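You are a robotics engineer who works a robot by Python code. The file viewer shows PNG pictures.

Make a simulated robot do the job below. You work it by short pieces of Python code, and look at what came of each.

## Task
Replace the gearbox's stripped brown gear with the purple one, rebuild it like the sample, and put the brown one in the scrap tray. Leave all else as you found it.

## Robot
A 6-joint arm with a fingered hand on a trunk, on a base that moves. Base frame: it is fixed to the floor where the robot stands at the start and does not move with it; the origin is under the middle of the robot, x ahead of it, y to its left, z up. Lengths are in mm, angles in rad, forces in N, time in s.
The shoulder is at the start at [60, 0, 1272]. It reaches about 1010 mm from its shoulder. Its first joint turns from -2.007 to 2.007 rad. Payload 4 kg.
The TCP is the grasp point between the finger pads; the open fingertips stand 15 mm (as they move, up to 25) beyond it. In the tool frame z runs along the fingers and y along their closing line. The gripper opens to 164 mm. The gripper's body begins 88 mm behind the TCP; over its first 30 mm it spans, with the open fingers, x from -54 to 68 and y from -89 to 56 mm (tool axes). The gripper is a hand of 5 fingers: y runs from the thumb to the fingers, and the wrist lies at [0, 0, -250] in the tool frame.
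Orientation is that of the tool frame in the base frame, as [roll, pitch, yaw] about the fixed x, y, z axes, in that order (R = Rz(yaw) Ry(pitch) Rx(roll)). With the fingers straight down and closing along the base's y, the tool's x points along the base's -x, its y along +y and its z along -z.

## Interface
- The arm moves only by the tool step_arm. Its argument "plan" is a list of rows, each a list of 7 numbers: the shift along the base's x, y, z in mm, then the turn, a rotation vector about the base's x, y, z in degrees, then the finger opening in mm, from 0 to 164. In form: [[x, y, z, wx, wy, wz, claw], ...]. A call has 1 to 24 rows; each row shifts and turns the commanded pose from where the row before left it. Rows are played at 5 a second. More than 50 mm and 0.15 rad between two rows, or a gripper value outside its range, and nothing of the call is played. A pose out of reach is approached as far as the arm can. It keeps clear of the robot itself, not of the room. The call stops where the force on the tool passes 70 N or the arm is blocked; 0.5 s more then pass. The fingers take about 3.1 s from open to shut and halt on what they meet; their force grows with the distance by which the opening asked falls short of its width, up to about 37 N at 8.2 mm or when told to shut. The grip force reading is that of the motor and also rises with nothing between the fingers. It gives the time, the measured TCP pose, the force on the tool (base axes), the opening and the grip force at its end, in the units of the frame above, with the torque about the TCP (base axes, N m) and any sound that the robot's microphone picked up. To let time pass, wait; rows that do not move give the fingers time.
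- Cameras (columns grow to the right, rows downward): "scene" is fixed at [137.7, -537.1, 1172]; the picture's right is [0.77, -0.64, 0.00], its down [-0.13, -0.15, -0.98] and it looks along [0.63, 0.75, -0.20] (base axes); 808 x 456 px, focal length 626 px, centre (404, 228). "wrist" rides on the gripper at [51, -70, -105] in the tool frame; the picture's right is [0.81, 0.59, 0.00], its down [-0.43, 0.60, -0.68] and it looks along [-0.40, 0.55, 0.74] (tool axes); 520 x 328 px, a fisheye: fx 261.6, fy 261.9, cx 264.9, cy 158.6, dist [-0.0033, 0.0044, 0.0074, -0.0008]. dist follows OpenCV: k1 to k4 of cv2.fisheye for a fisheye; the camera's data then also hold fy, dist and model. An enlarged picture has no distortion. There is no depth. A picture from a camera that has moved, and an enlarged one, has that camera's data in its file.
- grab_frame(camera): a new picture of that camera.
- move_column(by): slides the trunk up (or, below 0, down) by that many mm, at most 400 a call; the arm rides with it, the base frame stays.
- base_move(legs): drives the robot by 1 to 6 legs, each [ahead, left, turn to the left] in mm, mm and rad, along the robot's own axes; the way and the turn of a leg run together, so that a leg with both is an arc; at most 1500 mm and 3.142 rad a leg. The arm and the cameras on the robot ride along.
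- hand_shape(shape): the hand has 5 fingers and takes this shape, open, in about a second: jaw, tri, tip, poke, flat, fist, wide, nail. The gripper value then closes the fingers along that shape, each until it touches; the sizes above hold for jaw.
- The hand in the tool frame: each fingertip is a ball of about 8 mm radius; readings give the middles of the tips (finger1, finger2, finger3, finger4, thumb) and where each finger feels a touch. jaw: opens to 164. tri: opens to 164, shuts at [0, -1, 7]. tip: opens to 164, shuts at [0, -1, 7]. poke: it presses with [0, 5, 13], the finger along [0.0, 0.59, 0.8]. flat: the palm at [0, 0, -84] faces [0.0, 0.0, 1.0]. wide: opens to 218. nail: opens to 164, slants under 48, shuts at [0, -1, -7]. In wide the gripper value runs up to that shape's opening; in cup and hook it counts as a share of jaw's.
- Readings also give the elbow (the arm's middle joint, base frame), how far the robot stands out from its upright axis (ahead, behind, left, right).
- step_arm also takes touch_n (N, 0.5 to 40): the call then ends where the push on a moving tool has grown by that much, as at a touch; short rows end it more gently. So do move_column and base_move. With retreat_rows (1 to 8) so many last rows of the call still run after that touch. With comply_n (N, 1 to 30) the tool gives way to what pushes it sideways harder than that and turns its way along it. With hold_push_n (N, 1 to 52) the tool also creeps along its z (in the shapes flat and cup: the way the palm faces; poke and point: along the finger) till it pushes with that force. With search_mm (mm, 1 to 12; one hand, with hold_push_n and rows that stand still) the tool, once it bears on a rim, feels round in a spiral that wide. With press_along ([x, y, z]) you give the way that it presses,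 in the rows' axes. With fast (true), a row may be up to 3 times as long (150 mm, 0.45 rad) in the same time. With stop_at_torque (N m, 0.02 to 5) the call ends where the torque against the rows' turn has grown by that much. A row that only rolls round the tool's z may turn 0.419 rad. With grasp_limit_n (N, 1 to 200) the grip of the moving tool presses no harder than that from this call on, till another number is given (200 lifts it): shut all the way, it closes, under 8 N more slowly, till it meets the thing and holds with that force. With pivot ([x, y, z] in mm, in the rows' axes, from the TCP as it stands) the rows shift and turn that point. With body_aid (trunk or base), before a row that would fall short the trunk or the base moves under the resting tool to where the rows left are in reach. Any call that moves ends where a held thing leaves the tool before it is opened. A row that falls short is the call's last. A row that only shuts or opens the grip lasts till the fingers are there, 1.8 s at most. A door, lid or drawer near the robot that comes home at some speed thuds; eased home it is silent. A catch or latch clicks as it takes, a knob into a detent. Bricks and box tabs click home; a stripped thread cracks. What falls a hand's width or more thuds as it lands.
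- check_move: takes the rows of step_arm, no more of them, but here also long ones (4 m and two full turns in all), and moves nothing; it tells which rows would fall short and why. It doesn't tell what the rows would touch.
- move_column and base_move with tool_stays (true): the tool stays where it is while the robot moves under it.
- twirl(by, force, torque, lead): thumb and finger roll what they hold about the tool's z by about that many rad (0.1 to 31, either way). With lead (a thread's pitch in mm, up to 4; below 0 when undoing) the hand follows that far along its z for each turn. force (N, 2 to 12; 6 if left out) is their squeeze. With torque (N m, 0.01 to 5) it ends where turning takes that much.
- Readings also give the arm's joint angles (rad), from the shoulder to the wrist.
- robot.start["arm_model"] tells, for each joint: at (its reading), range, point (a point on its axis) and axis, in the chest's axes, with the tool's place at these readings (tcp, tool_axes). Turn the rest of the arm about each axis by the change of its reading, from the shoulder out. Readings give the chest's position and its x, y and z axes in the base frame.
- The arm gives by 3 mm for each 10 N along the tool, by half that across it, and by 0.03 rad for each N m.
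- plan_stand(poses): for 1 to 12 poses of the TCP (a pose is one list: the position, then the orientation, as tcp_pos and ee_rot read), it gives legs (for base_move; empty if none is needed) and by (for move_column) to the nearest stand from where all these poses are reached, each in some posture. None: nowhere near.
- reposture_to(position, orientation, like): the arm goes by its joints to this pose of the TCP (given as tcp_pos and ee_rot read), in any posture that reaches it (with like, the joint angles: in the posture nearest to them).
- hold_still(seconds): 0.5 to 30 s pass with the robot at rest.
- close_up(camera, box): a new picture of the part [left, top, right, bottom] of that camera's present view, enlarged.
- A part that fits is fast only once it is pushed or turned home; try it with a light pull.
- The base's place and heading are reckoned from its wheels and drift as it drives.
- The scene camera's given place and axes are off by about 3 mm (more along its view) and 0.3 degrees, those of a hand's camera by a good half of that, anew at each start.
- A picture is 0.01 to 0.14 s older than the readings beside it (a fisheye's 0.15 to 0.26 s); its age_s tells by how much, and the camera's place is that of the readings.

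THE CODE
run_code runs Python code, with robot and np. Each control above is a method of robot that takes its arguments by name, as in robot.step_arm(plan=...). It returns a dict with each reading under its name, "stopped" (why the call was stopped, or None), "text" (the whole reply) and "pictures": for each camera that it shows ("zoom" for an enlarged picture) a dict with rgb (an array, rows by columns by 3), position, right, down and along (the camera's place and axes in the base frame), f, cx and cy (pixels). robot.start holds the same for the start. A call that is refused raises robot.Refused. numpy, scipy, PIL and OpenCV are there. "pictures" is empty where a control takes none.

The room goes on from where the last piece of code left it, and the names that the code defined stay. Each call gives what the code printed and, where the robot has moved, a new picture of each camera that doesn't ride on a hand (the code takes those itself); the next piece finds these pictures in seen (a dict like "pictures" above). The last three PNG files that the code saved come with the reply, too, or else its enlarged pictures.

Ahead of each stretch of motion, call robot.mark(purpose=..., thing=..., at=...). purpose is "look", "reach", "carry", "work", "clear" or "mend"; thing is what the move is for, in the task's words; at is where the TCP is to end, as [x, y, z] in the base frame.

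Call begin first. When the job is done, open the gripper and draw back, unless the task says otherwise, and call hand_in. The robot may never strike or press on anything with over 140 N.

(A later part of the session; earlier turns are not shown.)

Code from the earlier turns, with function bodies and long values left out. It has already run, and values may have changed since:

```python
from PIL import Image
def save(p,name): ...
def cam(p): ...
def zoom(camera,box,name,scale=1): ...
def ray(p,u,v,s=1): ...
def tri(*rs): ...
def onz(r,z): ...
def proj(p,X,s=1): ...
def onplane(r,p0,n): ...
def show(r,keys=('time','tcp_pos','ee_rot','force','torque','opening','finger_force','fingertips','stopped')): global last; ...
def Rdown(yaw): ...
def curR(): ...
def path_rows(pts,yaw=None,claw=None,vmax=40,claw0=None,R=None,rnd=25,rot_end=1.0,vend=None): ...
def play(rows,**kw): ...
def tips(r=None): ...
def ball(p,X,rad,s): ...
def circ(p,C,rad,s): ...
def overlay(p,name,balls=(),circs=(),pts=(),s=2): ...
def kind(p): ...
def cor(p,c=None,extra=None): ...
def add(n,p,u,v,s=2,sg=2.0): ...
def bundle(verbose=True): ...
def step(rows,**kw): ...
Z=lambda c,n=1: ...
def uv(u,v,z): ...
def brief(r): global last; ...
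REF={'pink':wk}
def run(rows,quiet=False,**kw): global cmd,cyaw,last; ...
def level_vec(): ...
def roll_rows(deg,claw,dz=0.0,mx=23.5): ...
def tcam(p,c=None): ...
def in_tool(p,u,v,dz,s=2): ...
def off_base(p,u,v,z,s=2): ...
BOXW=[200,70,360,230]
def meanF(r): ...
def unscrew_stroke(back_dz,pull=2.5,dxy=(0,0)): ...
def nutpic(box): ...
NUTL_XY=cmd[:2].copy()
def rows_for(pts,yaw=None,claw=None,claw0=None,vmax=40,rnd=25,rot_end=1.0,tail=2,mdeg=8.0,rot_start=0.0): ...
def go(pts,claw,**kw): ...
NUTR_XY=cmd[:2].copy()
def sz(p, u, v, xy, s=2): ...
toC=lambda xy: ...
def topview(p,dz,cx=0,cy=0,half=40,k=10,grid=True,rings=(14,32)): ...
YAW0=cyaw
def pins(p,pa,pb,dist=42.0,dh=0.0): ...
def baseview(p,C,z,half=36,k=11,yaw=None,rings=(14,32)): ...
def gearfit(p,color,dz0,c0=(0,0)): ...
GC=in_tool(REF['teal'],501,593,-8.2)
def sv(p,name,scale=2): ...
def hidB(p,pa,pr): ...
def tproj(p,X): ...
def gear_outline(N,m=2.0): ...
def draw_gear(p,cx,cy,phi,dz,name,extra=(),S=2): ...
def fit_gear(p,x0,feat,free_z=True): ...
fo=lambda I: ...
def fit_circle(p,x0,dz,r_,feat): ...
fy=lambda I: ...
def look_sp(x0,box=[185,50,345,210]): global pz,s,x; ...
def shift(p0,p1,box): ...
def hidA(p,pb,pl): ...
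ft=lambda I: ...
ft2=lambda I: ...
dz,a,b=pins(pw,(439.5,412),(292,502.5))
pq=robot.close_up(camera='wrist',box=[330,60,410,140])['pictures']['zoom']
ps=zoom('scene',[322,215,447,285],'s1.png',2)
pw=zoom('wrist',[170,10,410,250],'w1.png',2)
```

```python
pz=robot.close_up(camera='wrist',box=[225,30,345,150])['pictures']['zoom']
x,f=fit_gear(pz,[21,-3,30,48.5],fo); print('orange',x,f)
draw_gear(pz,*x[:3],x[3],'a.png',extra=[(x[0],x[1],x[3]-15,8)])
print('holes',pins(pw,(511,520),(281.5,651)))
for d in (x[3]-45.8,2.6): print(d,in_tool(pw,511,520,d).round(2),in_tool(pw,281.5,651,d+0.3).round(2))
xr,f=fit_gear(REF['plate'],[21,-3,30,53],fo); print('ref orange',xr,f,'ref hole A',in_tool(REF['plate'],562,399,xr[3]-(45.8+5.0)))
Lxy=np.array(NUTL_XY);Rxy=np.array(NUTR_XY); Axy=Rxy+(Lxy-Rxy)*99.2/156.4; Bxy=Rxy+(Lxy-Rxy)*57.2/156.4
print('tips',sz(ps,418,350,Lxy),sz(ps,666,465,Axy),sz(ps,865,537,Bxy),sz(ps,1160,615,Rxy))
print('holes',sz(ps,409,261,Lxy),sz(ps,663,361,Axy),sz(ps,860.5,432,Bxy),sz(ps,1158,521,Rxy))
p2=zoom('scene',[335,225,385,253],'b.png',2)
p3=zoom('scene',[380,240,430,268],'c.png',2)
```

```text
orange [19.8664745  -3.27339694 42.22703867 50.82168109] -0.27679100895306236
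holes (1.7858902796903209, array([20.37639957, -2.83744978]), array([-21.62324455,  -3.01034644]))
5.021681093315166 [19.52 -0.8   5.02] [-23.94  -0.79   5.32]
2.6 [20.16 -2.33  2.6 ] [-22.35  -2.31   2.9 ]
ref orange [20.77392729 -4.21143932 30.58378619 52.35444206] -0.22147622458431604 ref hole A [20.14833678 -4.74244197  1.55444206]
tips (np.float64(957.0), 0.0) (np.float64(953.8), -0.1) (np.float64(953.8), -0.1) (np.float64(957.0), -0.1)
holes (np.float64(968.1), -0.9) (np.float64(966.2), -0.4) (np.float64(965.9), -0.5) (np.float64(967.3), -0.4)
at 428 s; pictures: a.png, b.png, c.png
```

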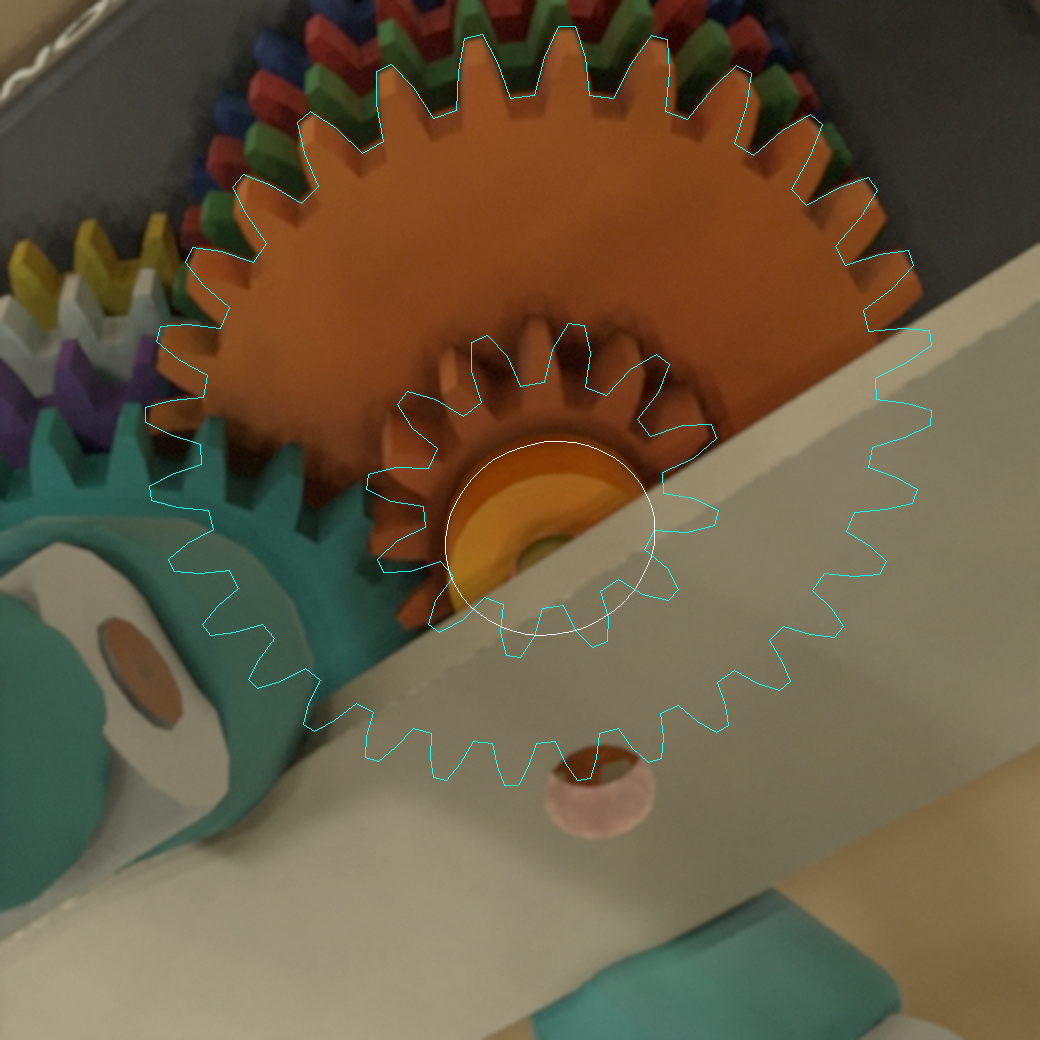

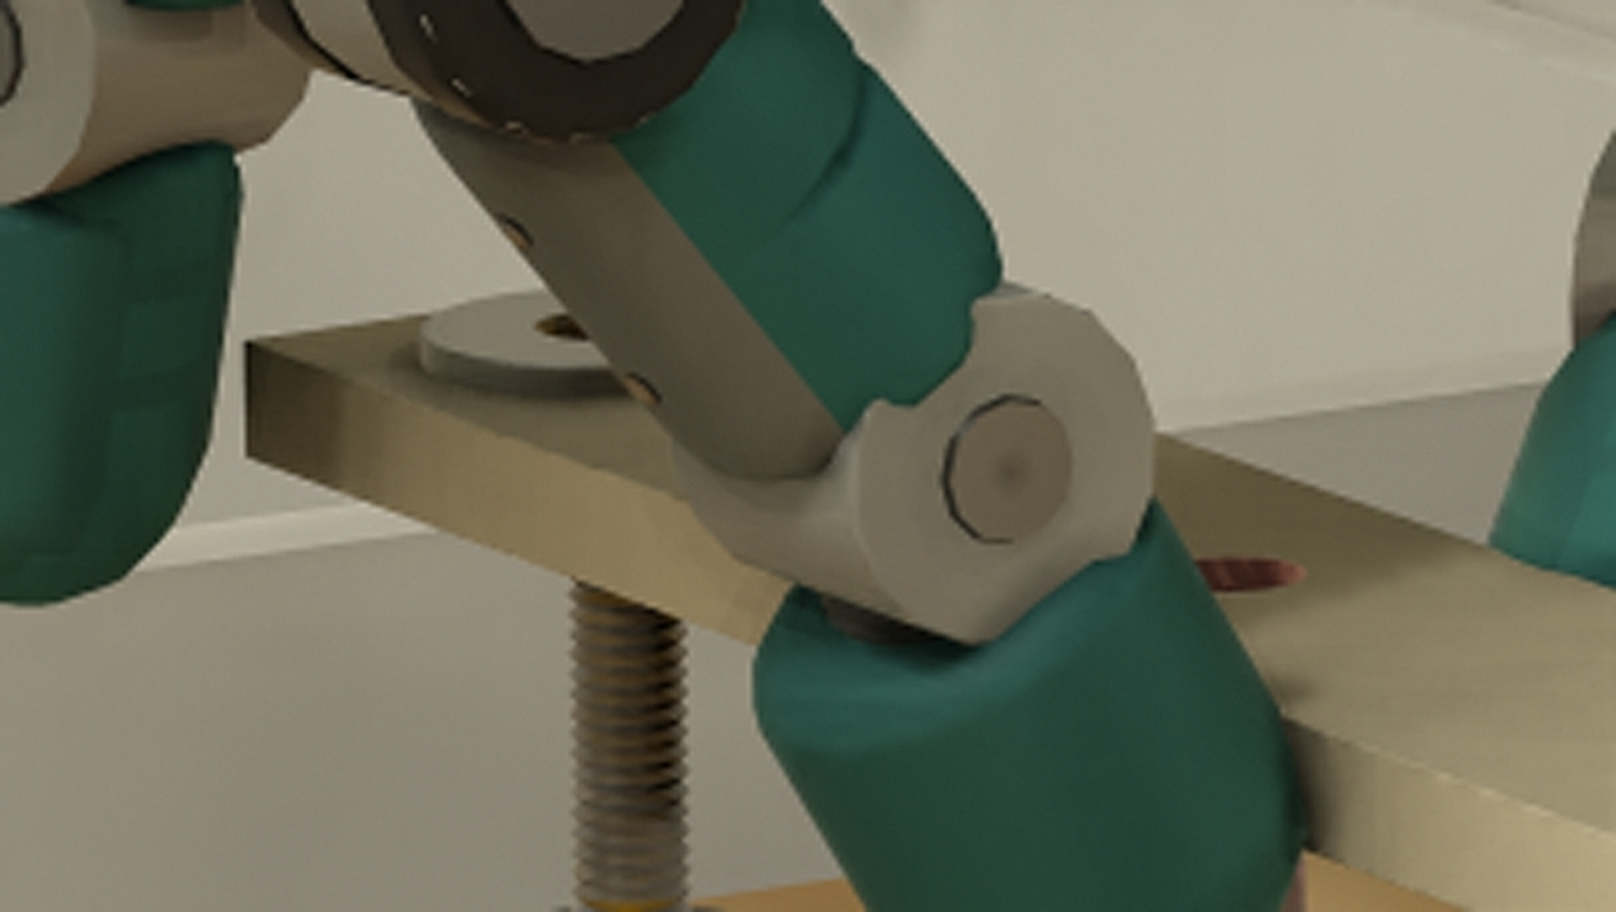

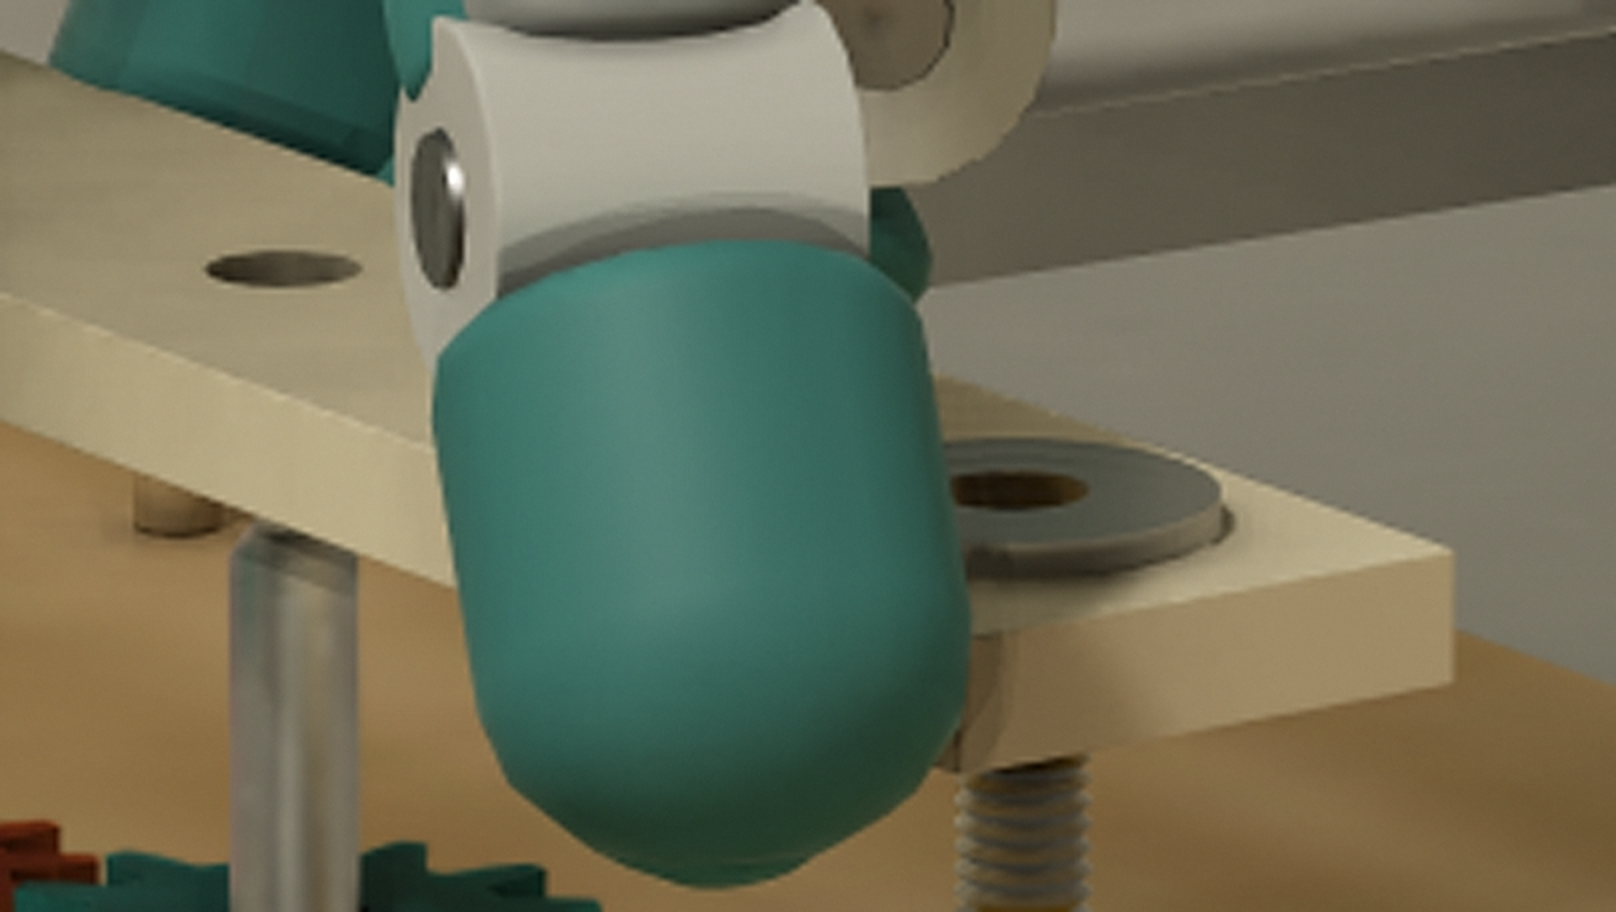

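```python
rows=[[0.15,-0.45,-0.8,0,0,-0.15,0]]*2+[[0,0,-1.2,0,0,0,0]]*5+Z(0,3)
r=run(rows,touch_n=3)
ps=zoom('scene',[322,215,447,285],'s1.png',2)
pw=zoom('wrist',[170,10,410,250],'w1.png',2)
```

```text
t=430.6 tcp=[693.8, 174.8, 962.1] cmd=[693.7, 172.7, 962.4] rot=[-3.139, -0.003, 1.481] F=[-0.1, -0.2, -0.1] T=[0.03, 0.01, 0.0] open=26.3 ff=12.2
   tips=[[90.0, -29.5, 5.0], [13.3, 16.2, 6.4], [-12.2, 16.5, 5.9], [-98.7, -32.5, -0.1], [-0.1, -21.1, 5.8]]
   ['mean force: [0.22, -0.07, -0.59]', 'touch: [-, [12.7, 9.4, 6.0], [-12.3, 9.9, 6.0], -, [0.2, -15.9, 5.9]]']
at 431 s; pictures: scene, s1.png, w1.png
```

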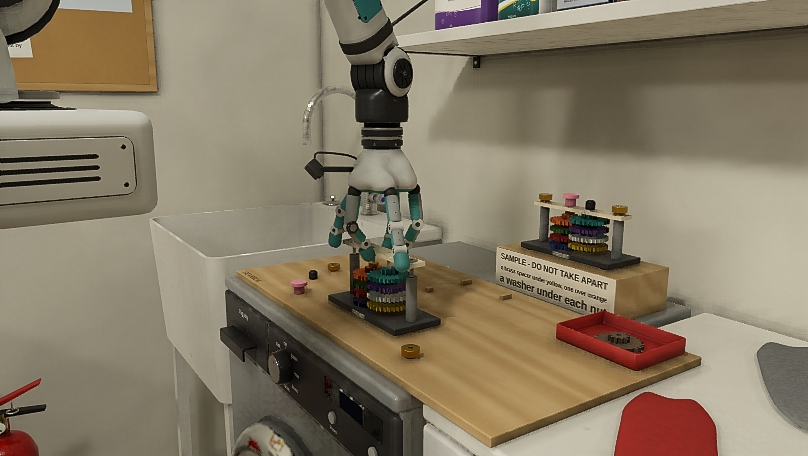

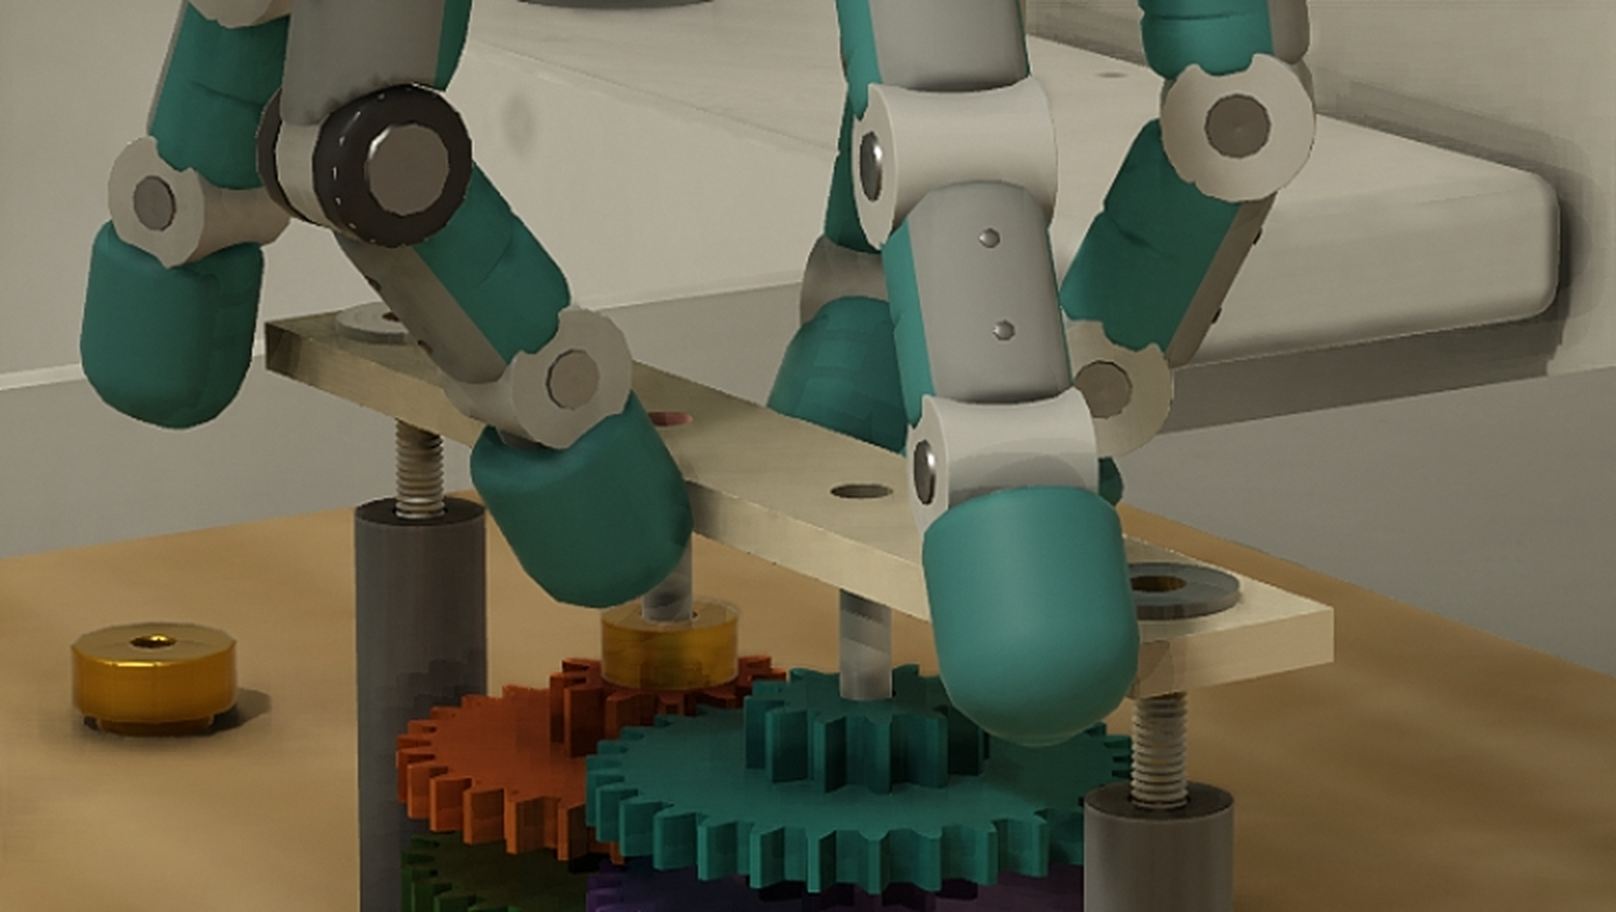

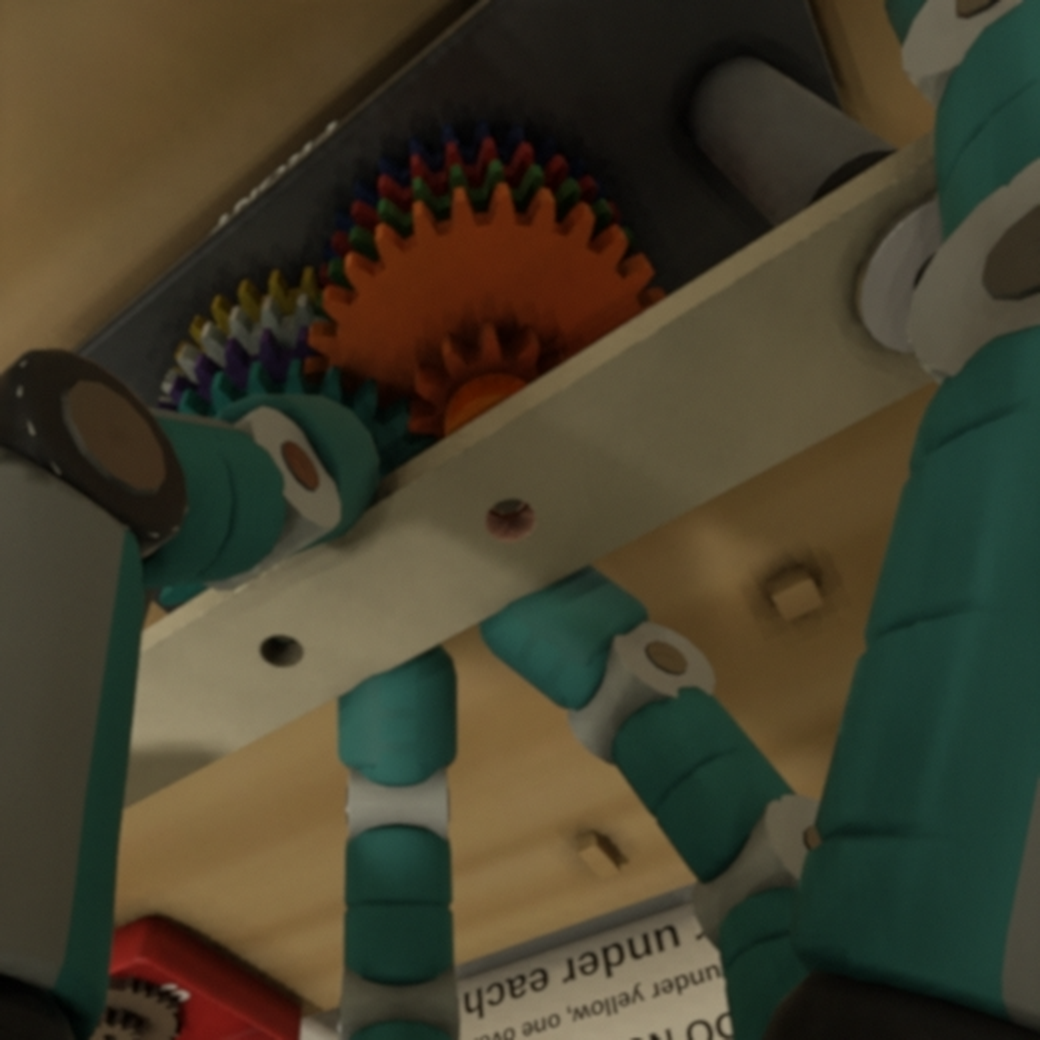

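```python
r=run([[0.25,-0.15,-0.3,0,0,-0.15,0]]*2+Z(0,3))
ps=zoom('scene',[322,215,447,285],'s1.png',2)
p2=zoom('scene',[335,228,385,256],'b.png',2)
pq=zoom('wrist',[335,30,425,120],'w1.png',2)
```

```text
t=431.6 tcp=[693.3, 173.8, 960.1] cmd=[694.2, 172.4, 961.8] rot=[-3.14, -0.002, 1.472] F=[0.4, 1.1, -0.8] T=[0.01, 0.03, -0.03] open=26.5 ff=12.6
   tips=[[90.0, -29.5, 5.0], [13.3, 16.2, 6.4], [-12.8, 15.6, 5.5], [-98.7, -32.5, -0.1], [-0.3, -20.7, 7.0]]
   ['mean force: [0.27, 0.52, -0.36]', 'touch: [-, [12.6, 10.5, 5.9], [-12.8, 10.1, 6.5], -, [0.6, -15.5, 6.6]]']
at 432 s; pictures: scene, s1.png, b.png, w1.png
```

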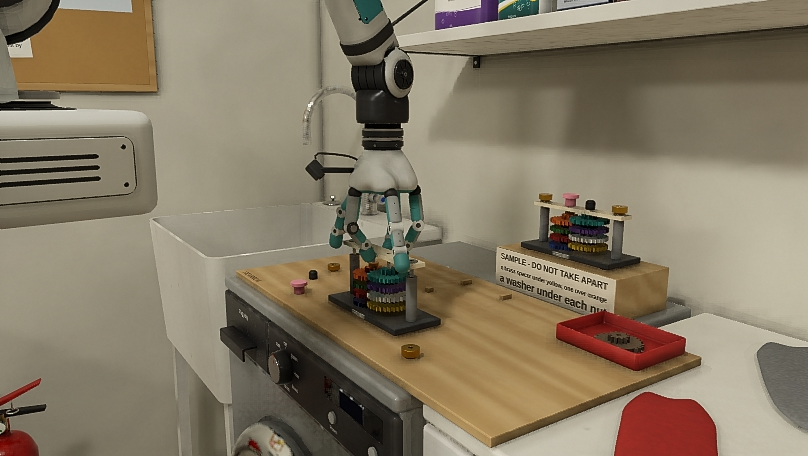

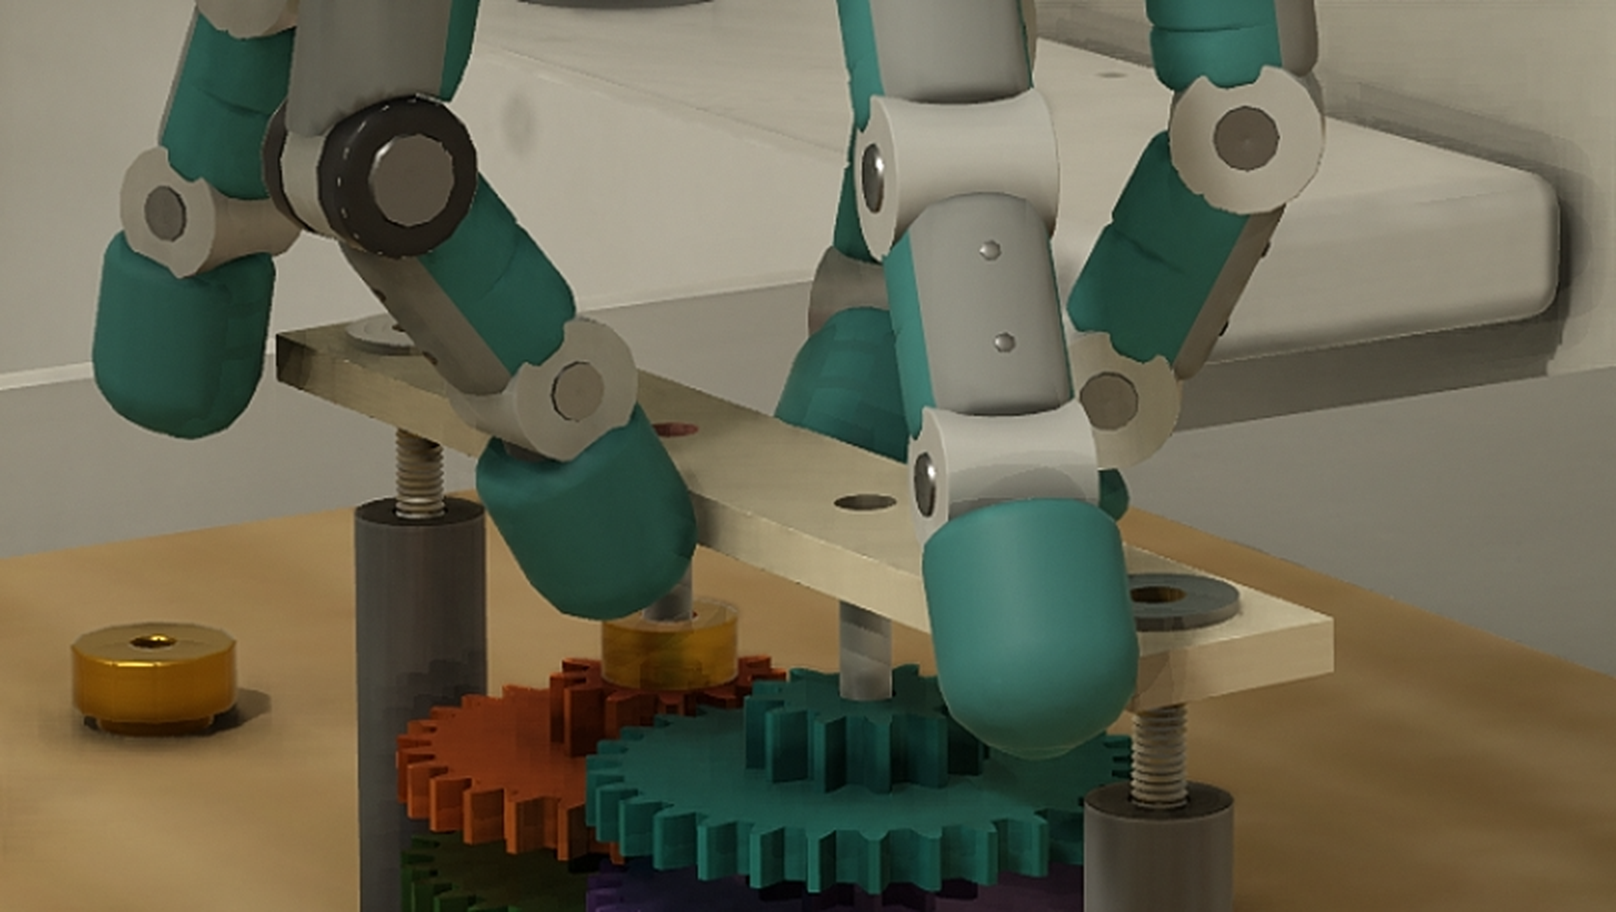

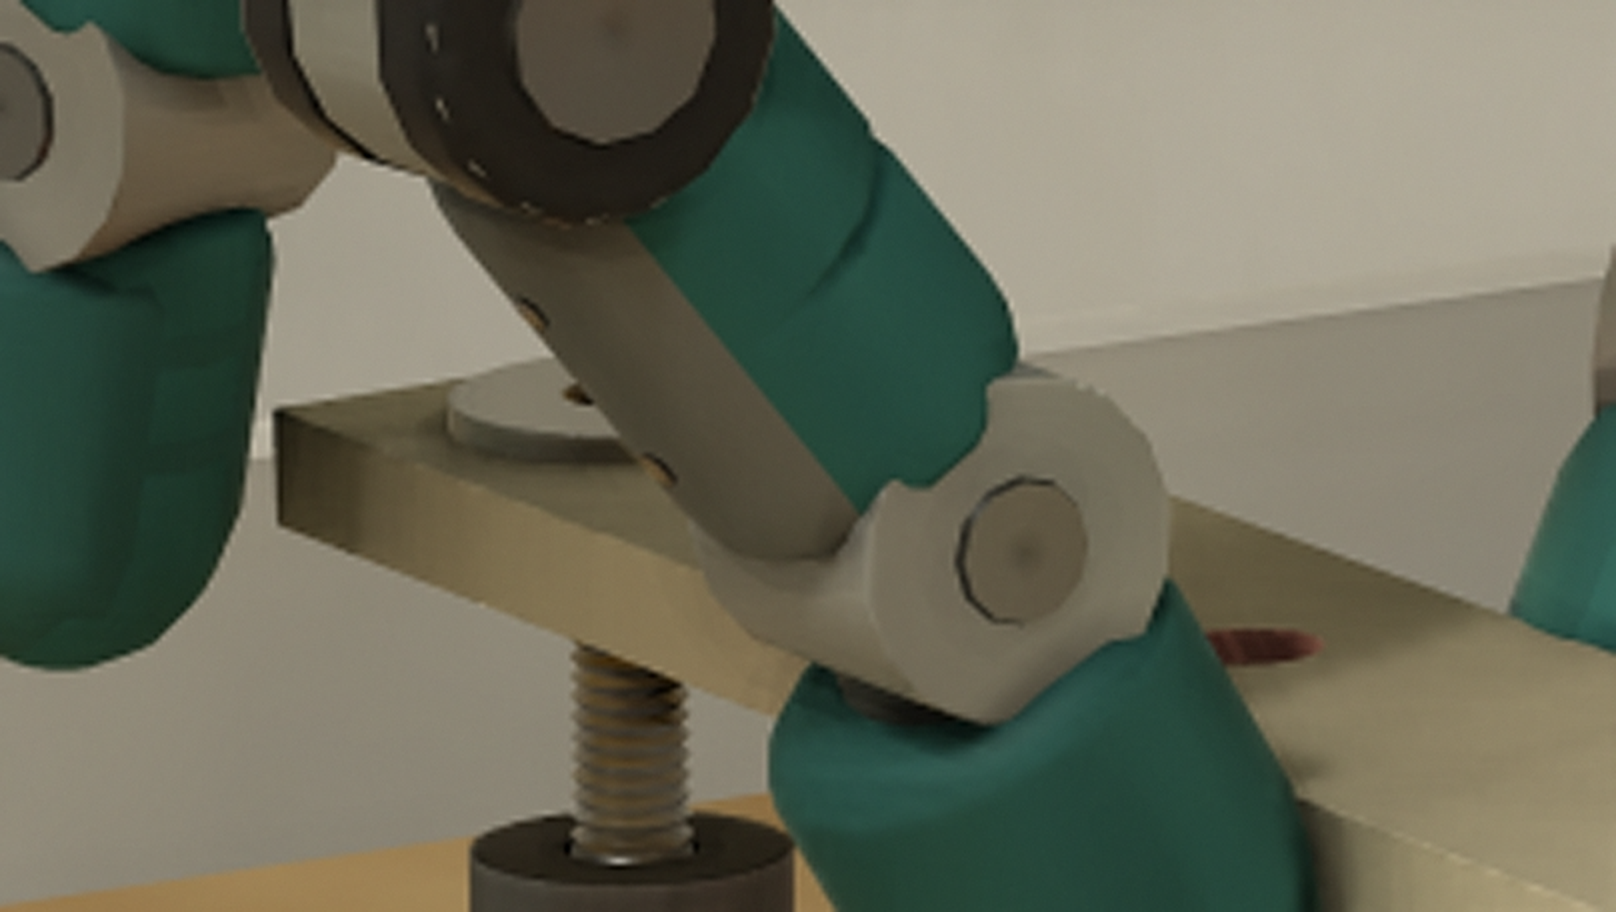

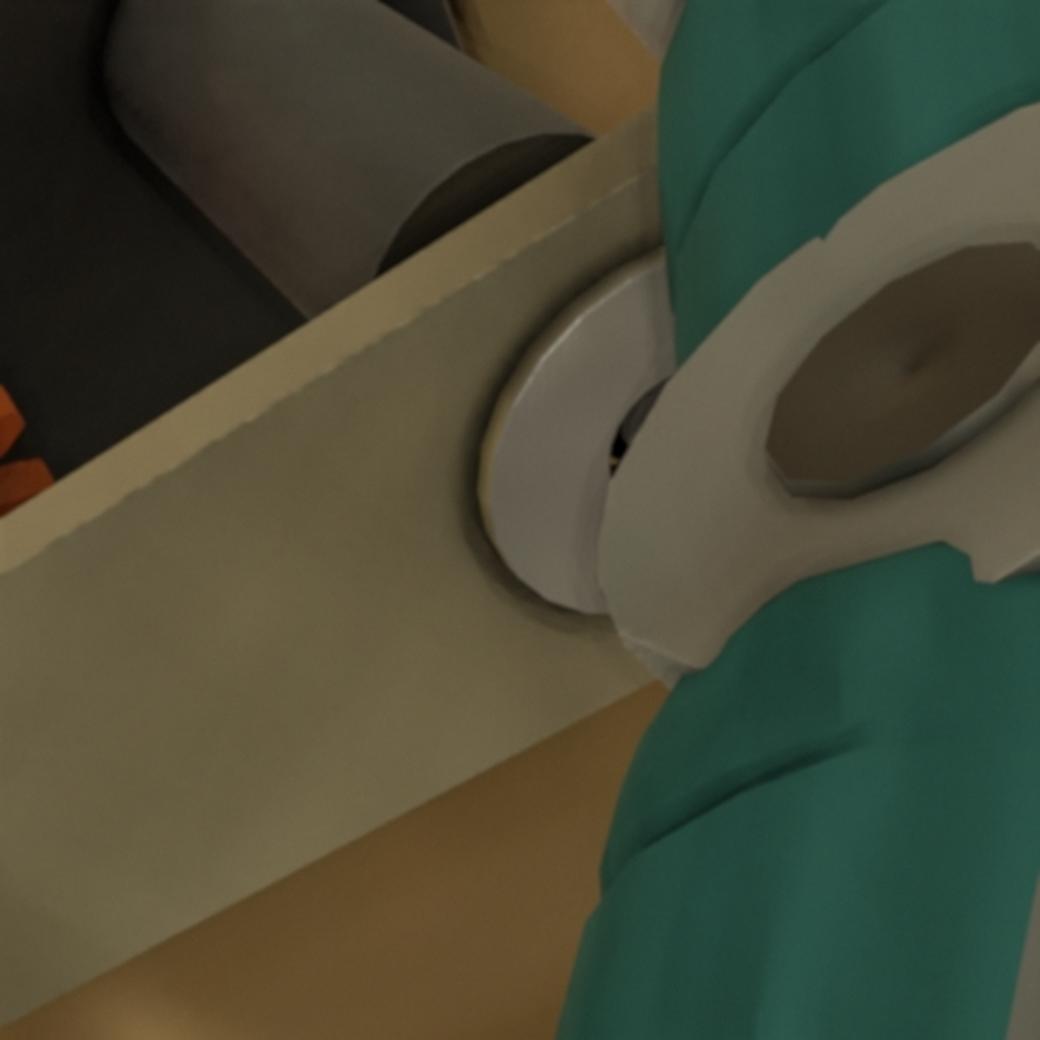

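```python
r=run([[0,0,-1.0,0,0,0,0]]*4+[[0,0,-2,0,0,0,0]]+Z(0,3),touch_n=3)
ps=zoom('scene',[322,215,447,285],'s1.png',2)
pq=zoom('wrist',[335,30,425,120],'w1.png',2)
```

```text
t=433.4 tcp=[694.1, 172.7, 953.1] cmd=[694.2, 172.4, 955.8] rot=[-3.14, -0.002, 1.472] F=[0.1, 1.8, 0.5] T=[0.01, 0.02, 0.01] open=26.1 ff=11.9
   tips=[[90.0, -29.5, 5.0], [13.3, 16.2, 6.4], [-12.8, 15.6, 5.5], [-98.7, -32.5, -0.1], [-0.3, -20.7, 7.0]]
   ['mean force: [0.73, 2.06, -0.13]', 'touch: [-, [13.1, 10.4, 5.9], [-12.4, 9.7, 7.2], -, [-0.6, -16.2, 5.7]]']
at 433 s; pictures: scene, s1.png, w1.png
```

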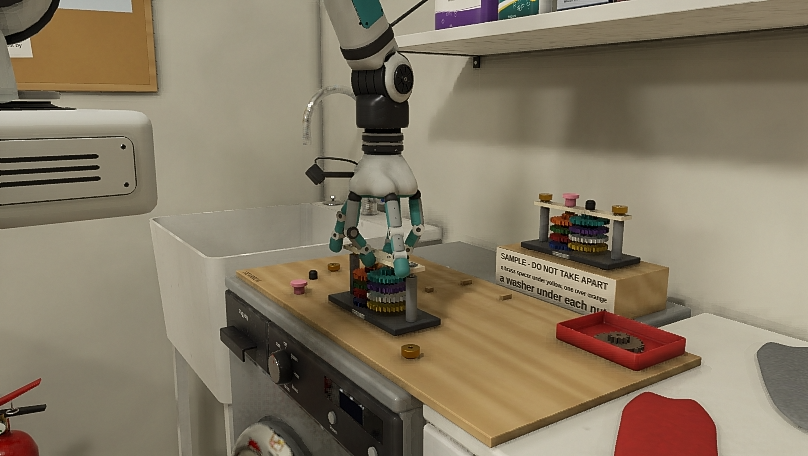

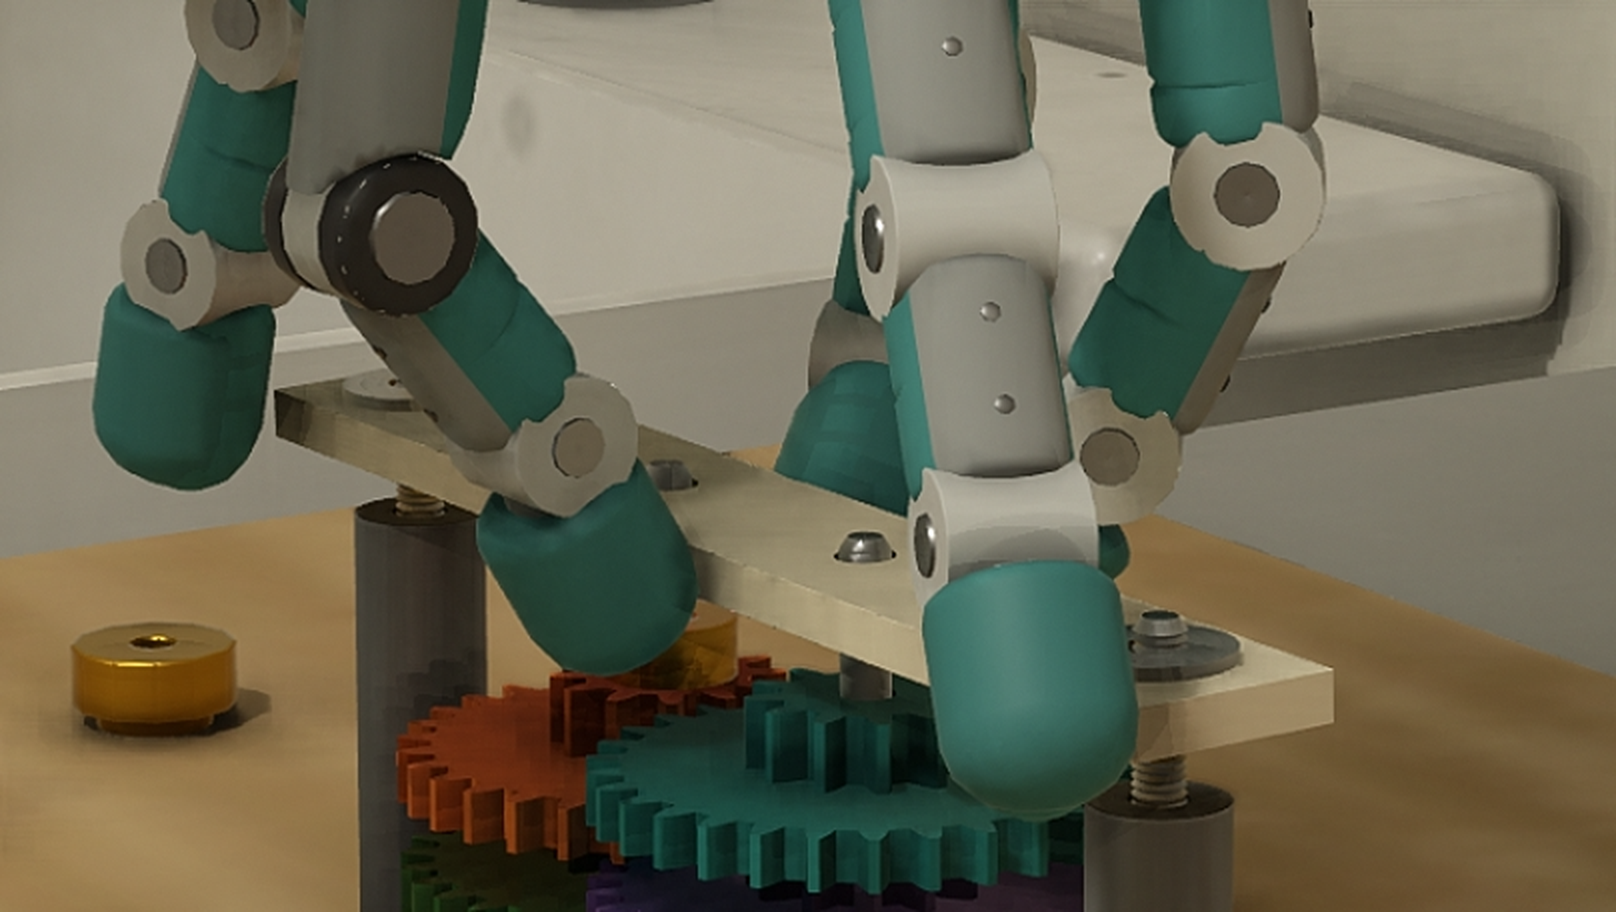

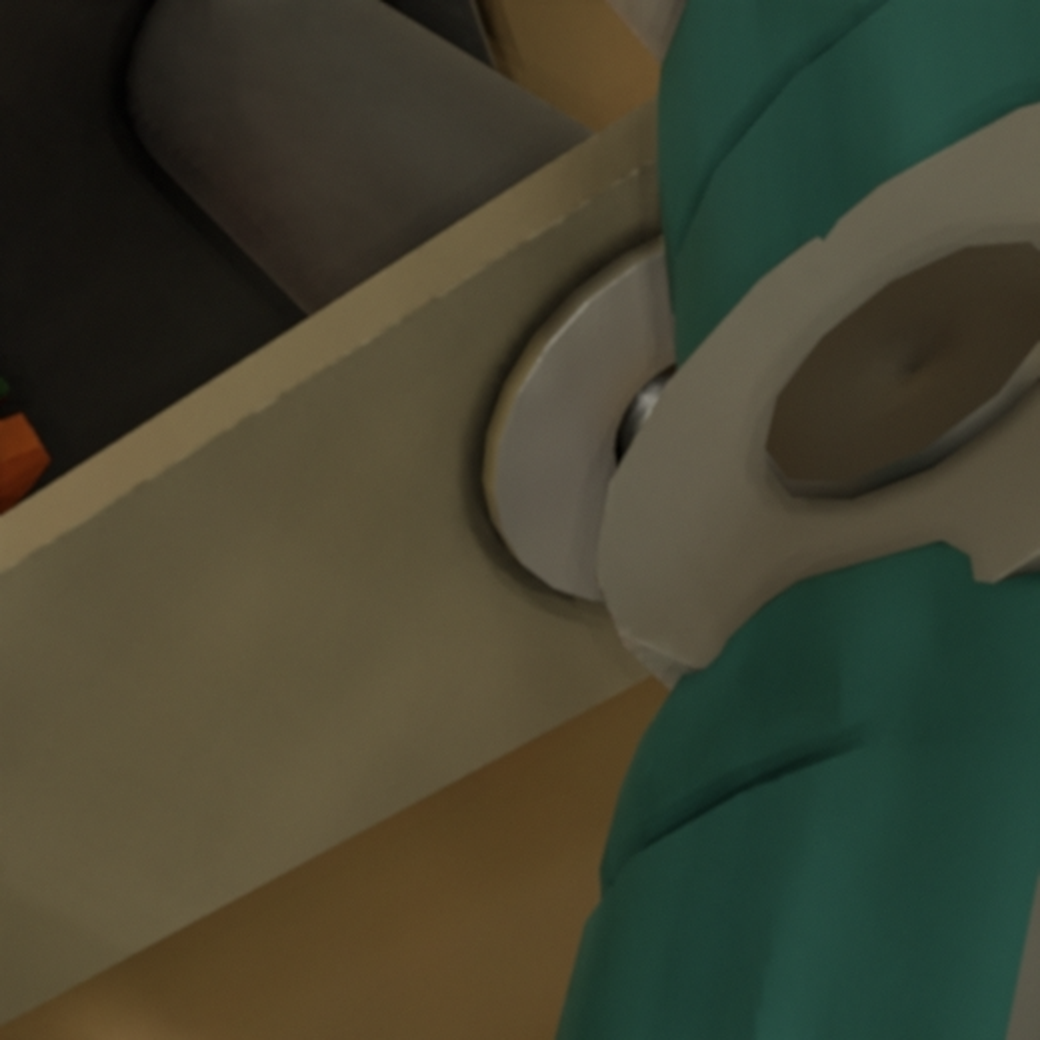

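```python
r=run([[0.1,0.4,-2,0,0,0,0]]*2+[[0,0,-1.5,0,0,0,0]]*2+[[0,0,-0.9,0,0,0,0]]*3+Z(0,2),touch_n=4)
ps=zoom('scene',[322,215,447,285],'s1.png',2)
```

```text
t=435.4 tcp=[693.7, 174.4, 944.3] cmd=[694.4, 173.2, 946.1] rot=[-3.14, -0.002, 1.472] F=[0.0, 0.0, -0.9] T=[0.02, -0.03, 0.04] open=27.6 ff=11.9
   tips=[[90.0, -29.5, 5.0], [13.3, 16.2, 6.4], [-12.8, 15.6, 5.5], [-98.7, -32.5, -0.1], [0.9, -19.4, 5.7]]
   ['mean force: [-0.36, -0.04, -0.24]', 'touch: [-, [13.2, 11.5, 5.8], [-11.9, 10.9, 5.8], -, [0.0, -15.3, 5.2]]']
at 435 s; pictures: scene, s1.png
```

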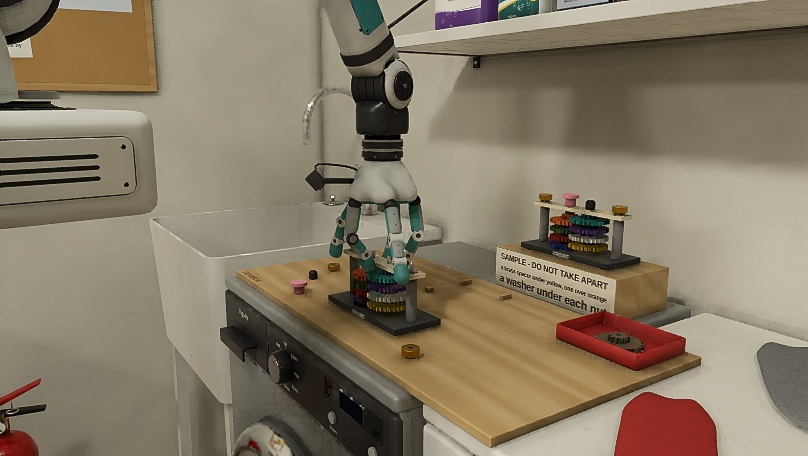

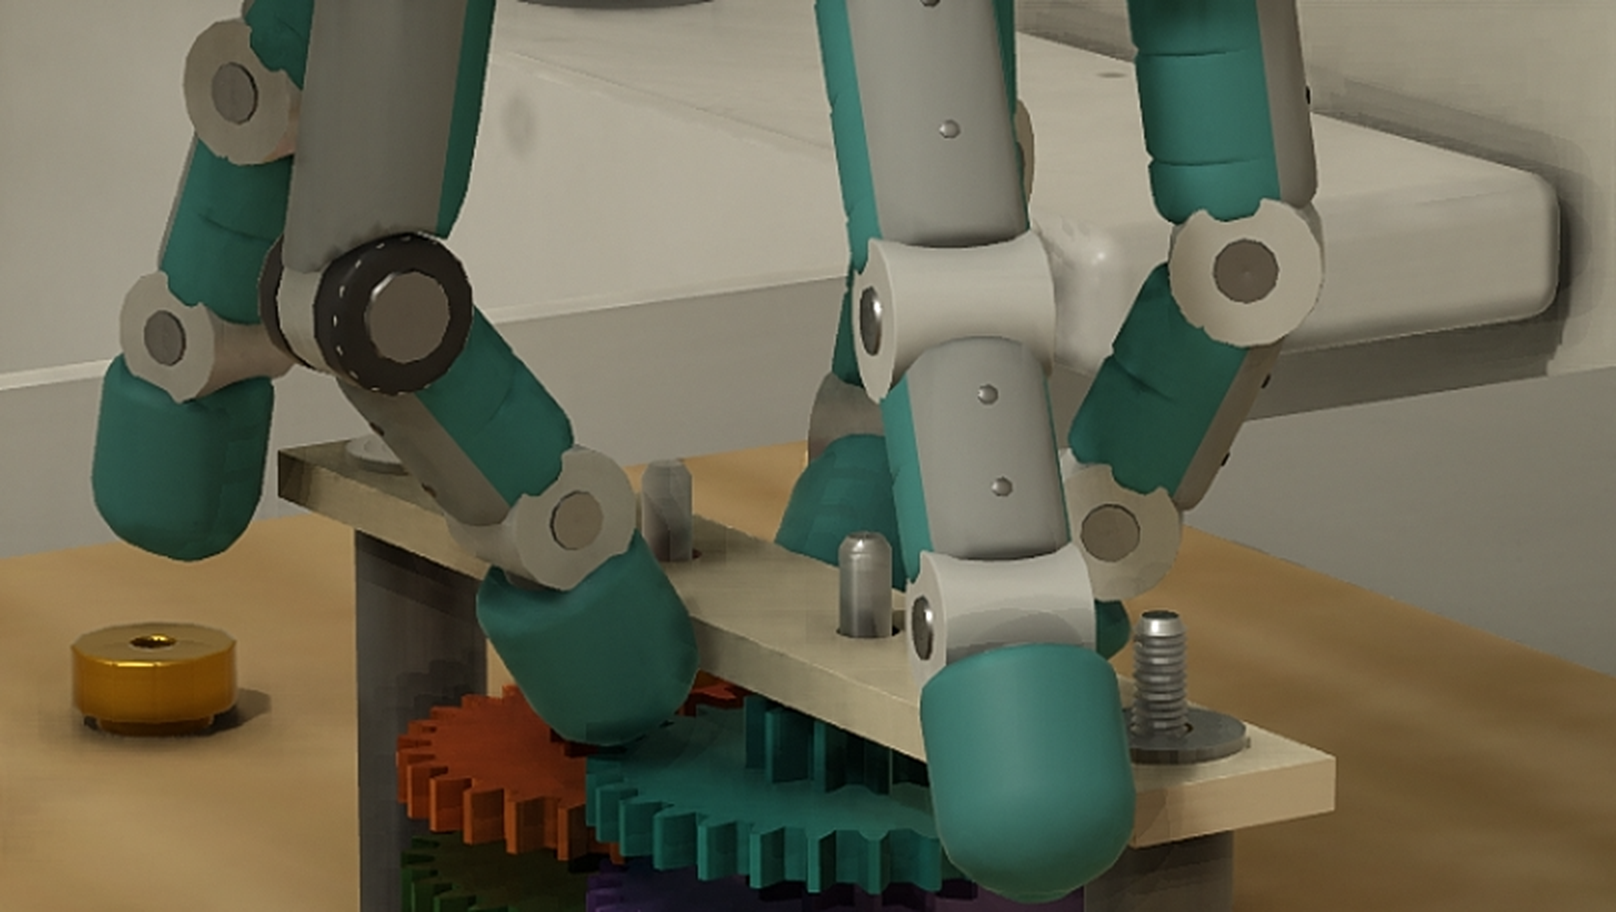

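```python
robot.mark(purpose='clear',thing='top plate',at=[685,160,992])
run([[0,0,0,0,0,0,48]])
r=go([[694.2,173.2,975],[684,158,992]],claw=48,vmax=30,rnd=10,tail=1)
ps=zoom('scene',[322,225,447,295],'s1.png',2)
robot.mark(purpose='reach',thing='right nut',at=[618.6,21.0,878.3])
r=robot.hand_shape(shape='jaw')
r=go([[640,65,990],[618.6,21.0,965],[618.6,21.0,900]],claw=42,yaw=150,vmax=17,rnd=25,tail=3,mdeg=15,rot_end=0.85)
pw=zoom('wrist',BOXW,'w1.png',2)
print(GC)
```

```text
t=437.1 tcp=[693.8, 174.4, 944.4] cmd=[694.4, 173.2, 946.1] rot=[-3.14, -0.002, 1.472] F=[0.7, -0.2, 0.8] T=[0.0, 0.0, 0.0] open=48.5 ff=0.1
   tips=[[110.8, -36.2, -9.0], [18.5, 25.4, 6.0], [-18.7, 25.5, 5.9], [-110.4, -36.5, -7.8], [0.1, -31.9, 7.1]]
   ['mean force: [-0.02, -0.15, -0.16]']
t=438.2 tcp=[685.7, 159.3, 990.8] cmd=[684.0, 158.0, 992.0] rot=[-3.141, -0.002, 1.472] F=[-1.0, 0.2, 0.0] T=[0.01, 0.01, 0.01] open=48.5 ff=0.0
   tips=[[112.7, -37.1, -10.8], [18.5, 25.4, 6.0], [-18.7, 25.5, 5.9], [-111.0, -36.6, -8.9], [0.1, -31.9, 7.1]]
   []
t=443.5 tcp=[618.6, 21.2, 899.2] cmd=[618.6, 21.0, 900.0] rot=[-3.138, -0.006, -2.093] F=[-0.9, 0.5, -0.2] T=[0.01, -0.03, -0.01] open=42.0 ff=0.0
   tips=[[26.8, -8.5, 5.9], [17.0, 23.2, 7.1], [-17.2, 23.4, 7.5], [-26.8, -8.5, 5.9], [0.2, -29.8, 7.2]]
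   ['mean force: [-0.16, -0.51, 0.29]']
[ 0.04503967 -1.12125897 -8.2       ]
at 444 s; pictures: scene, s1.png, w1.png
```

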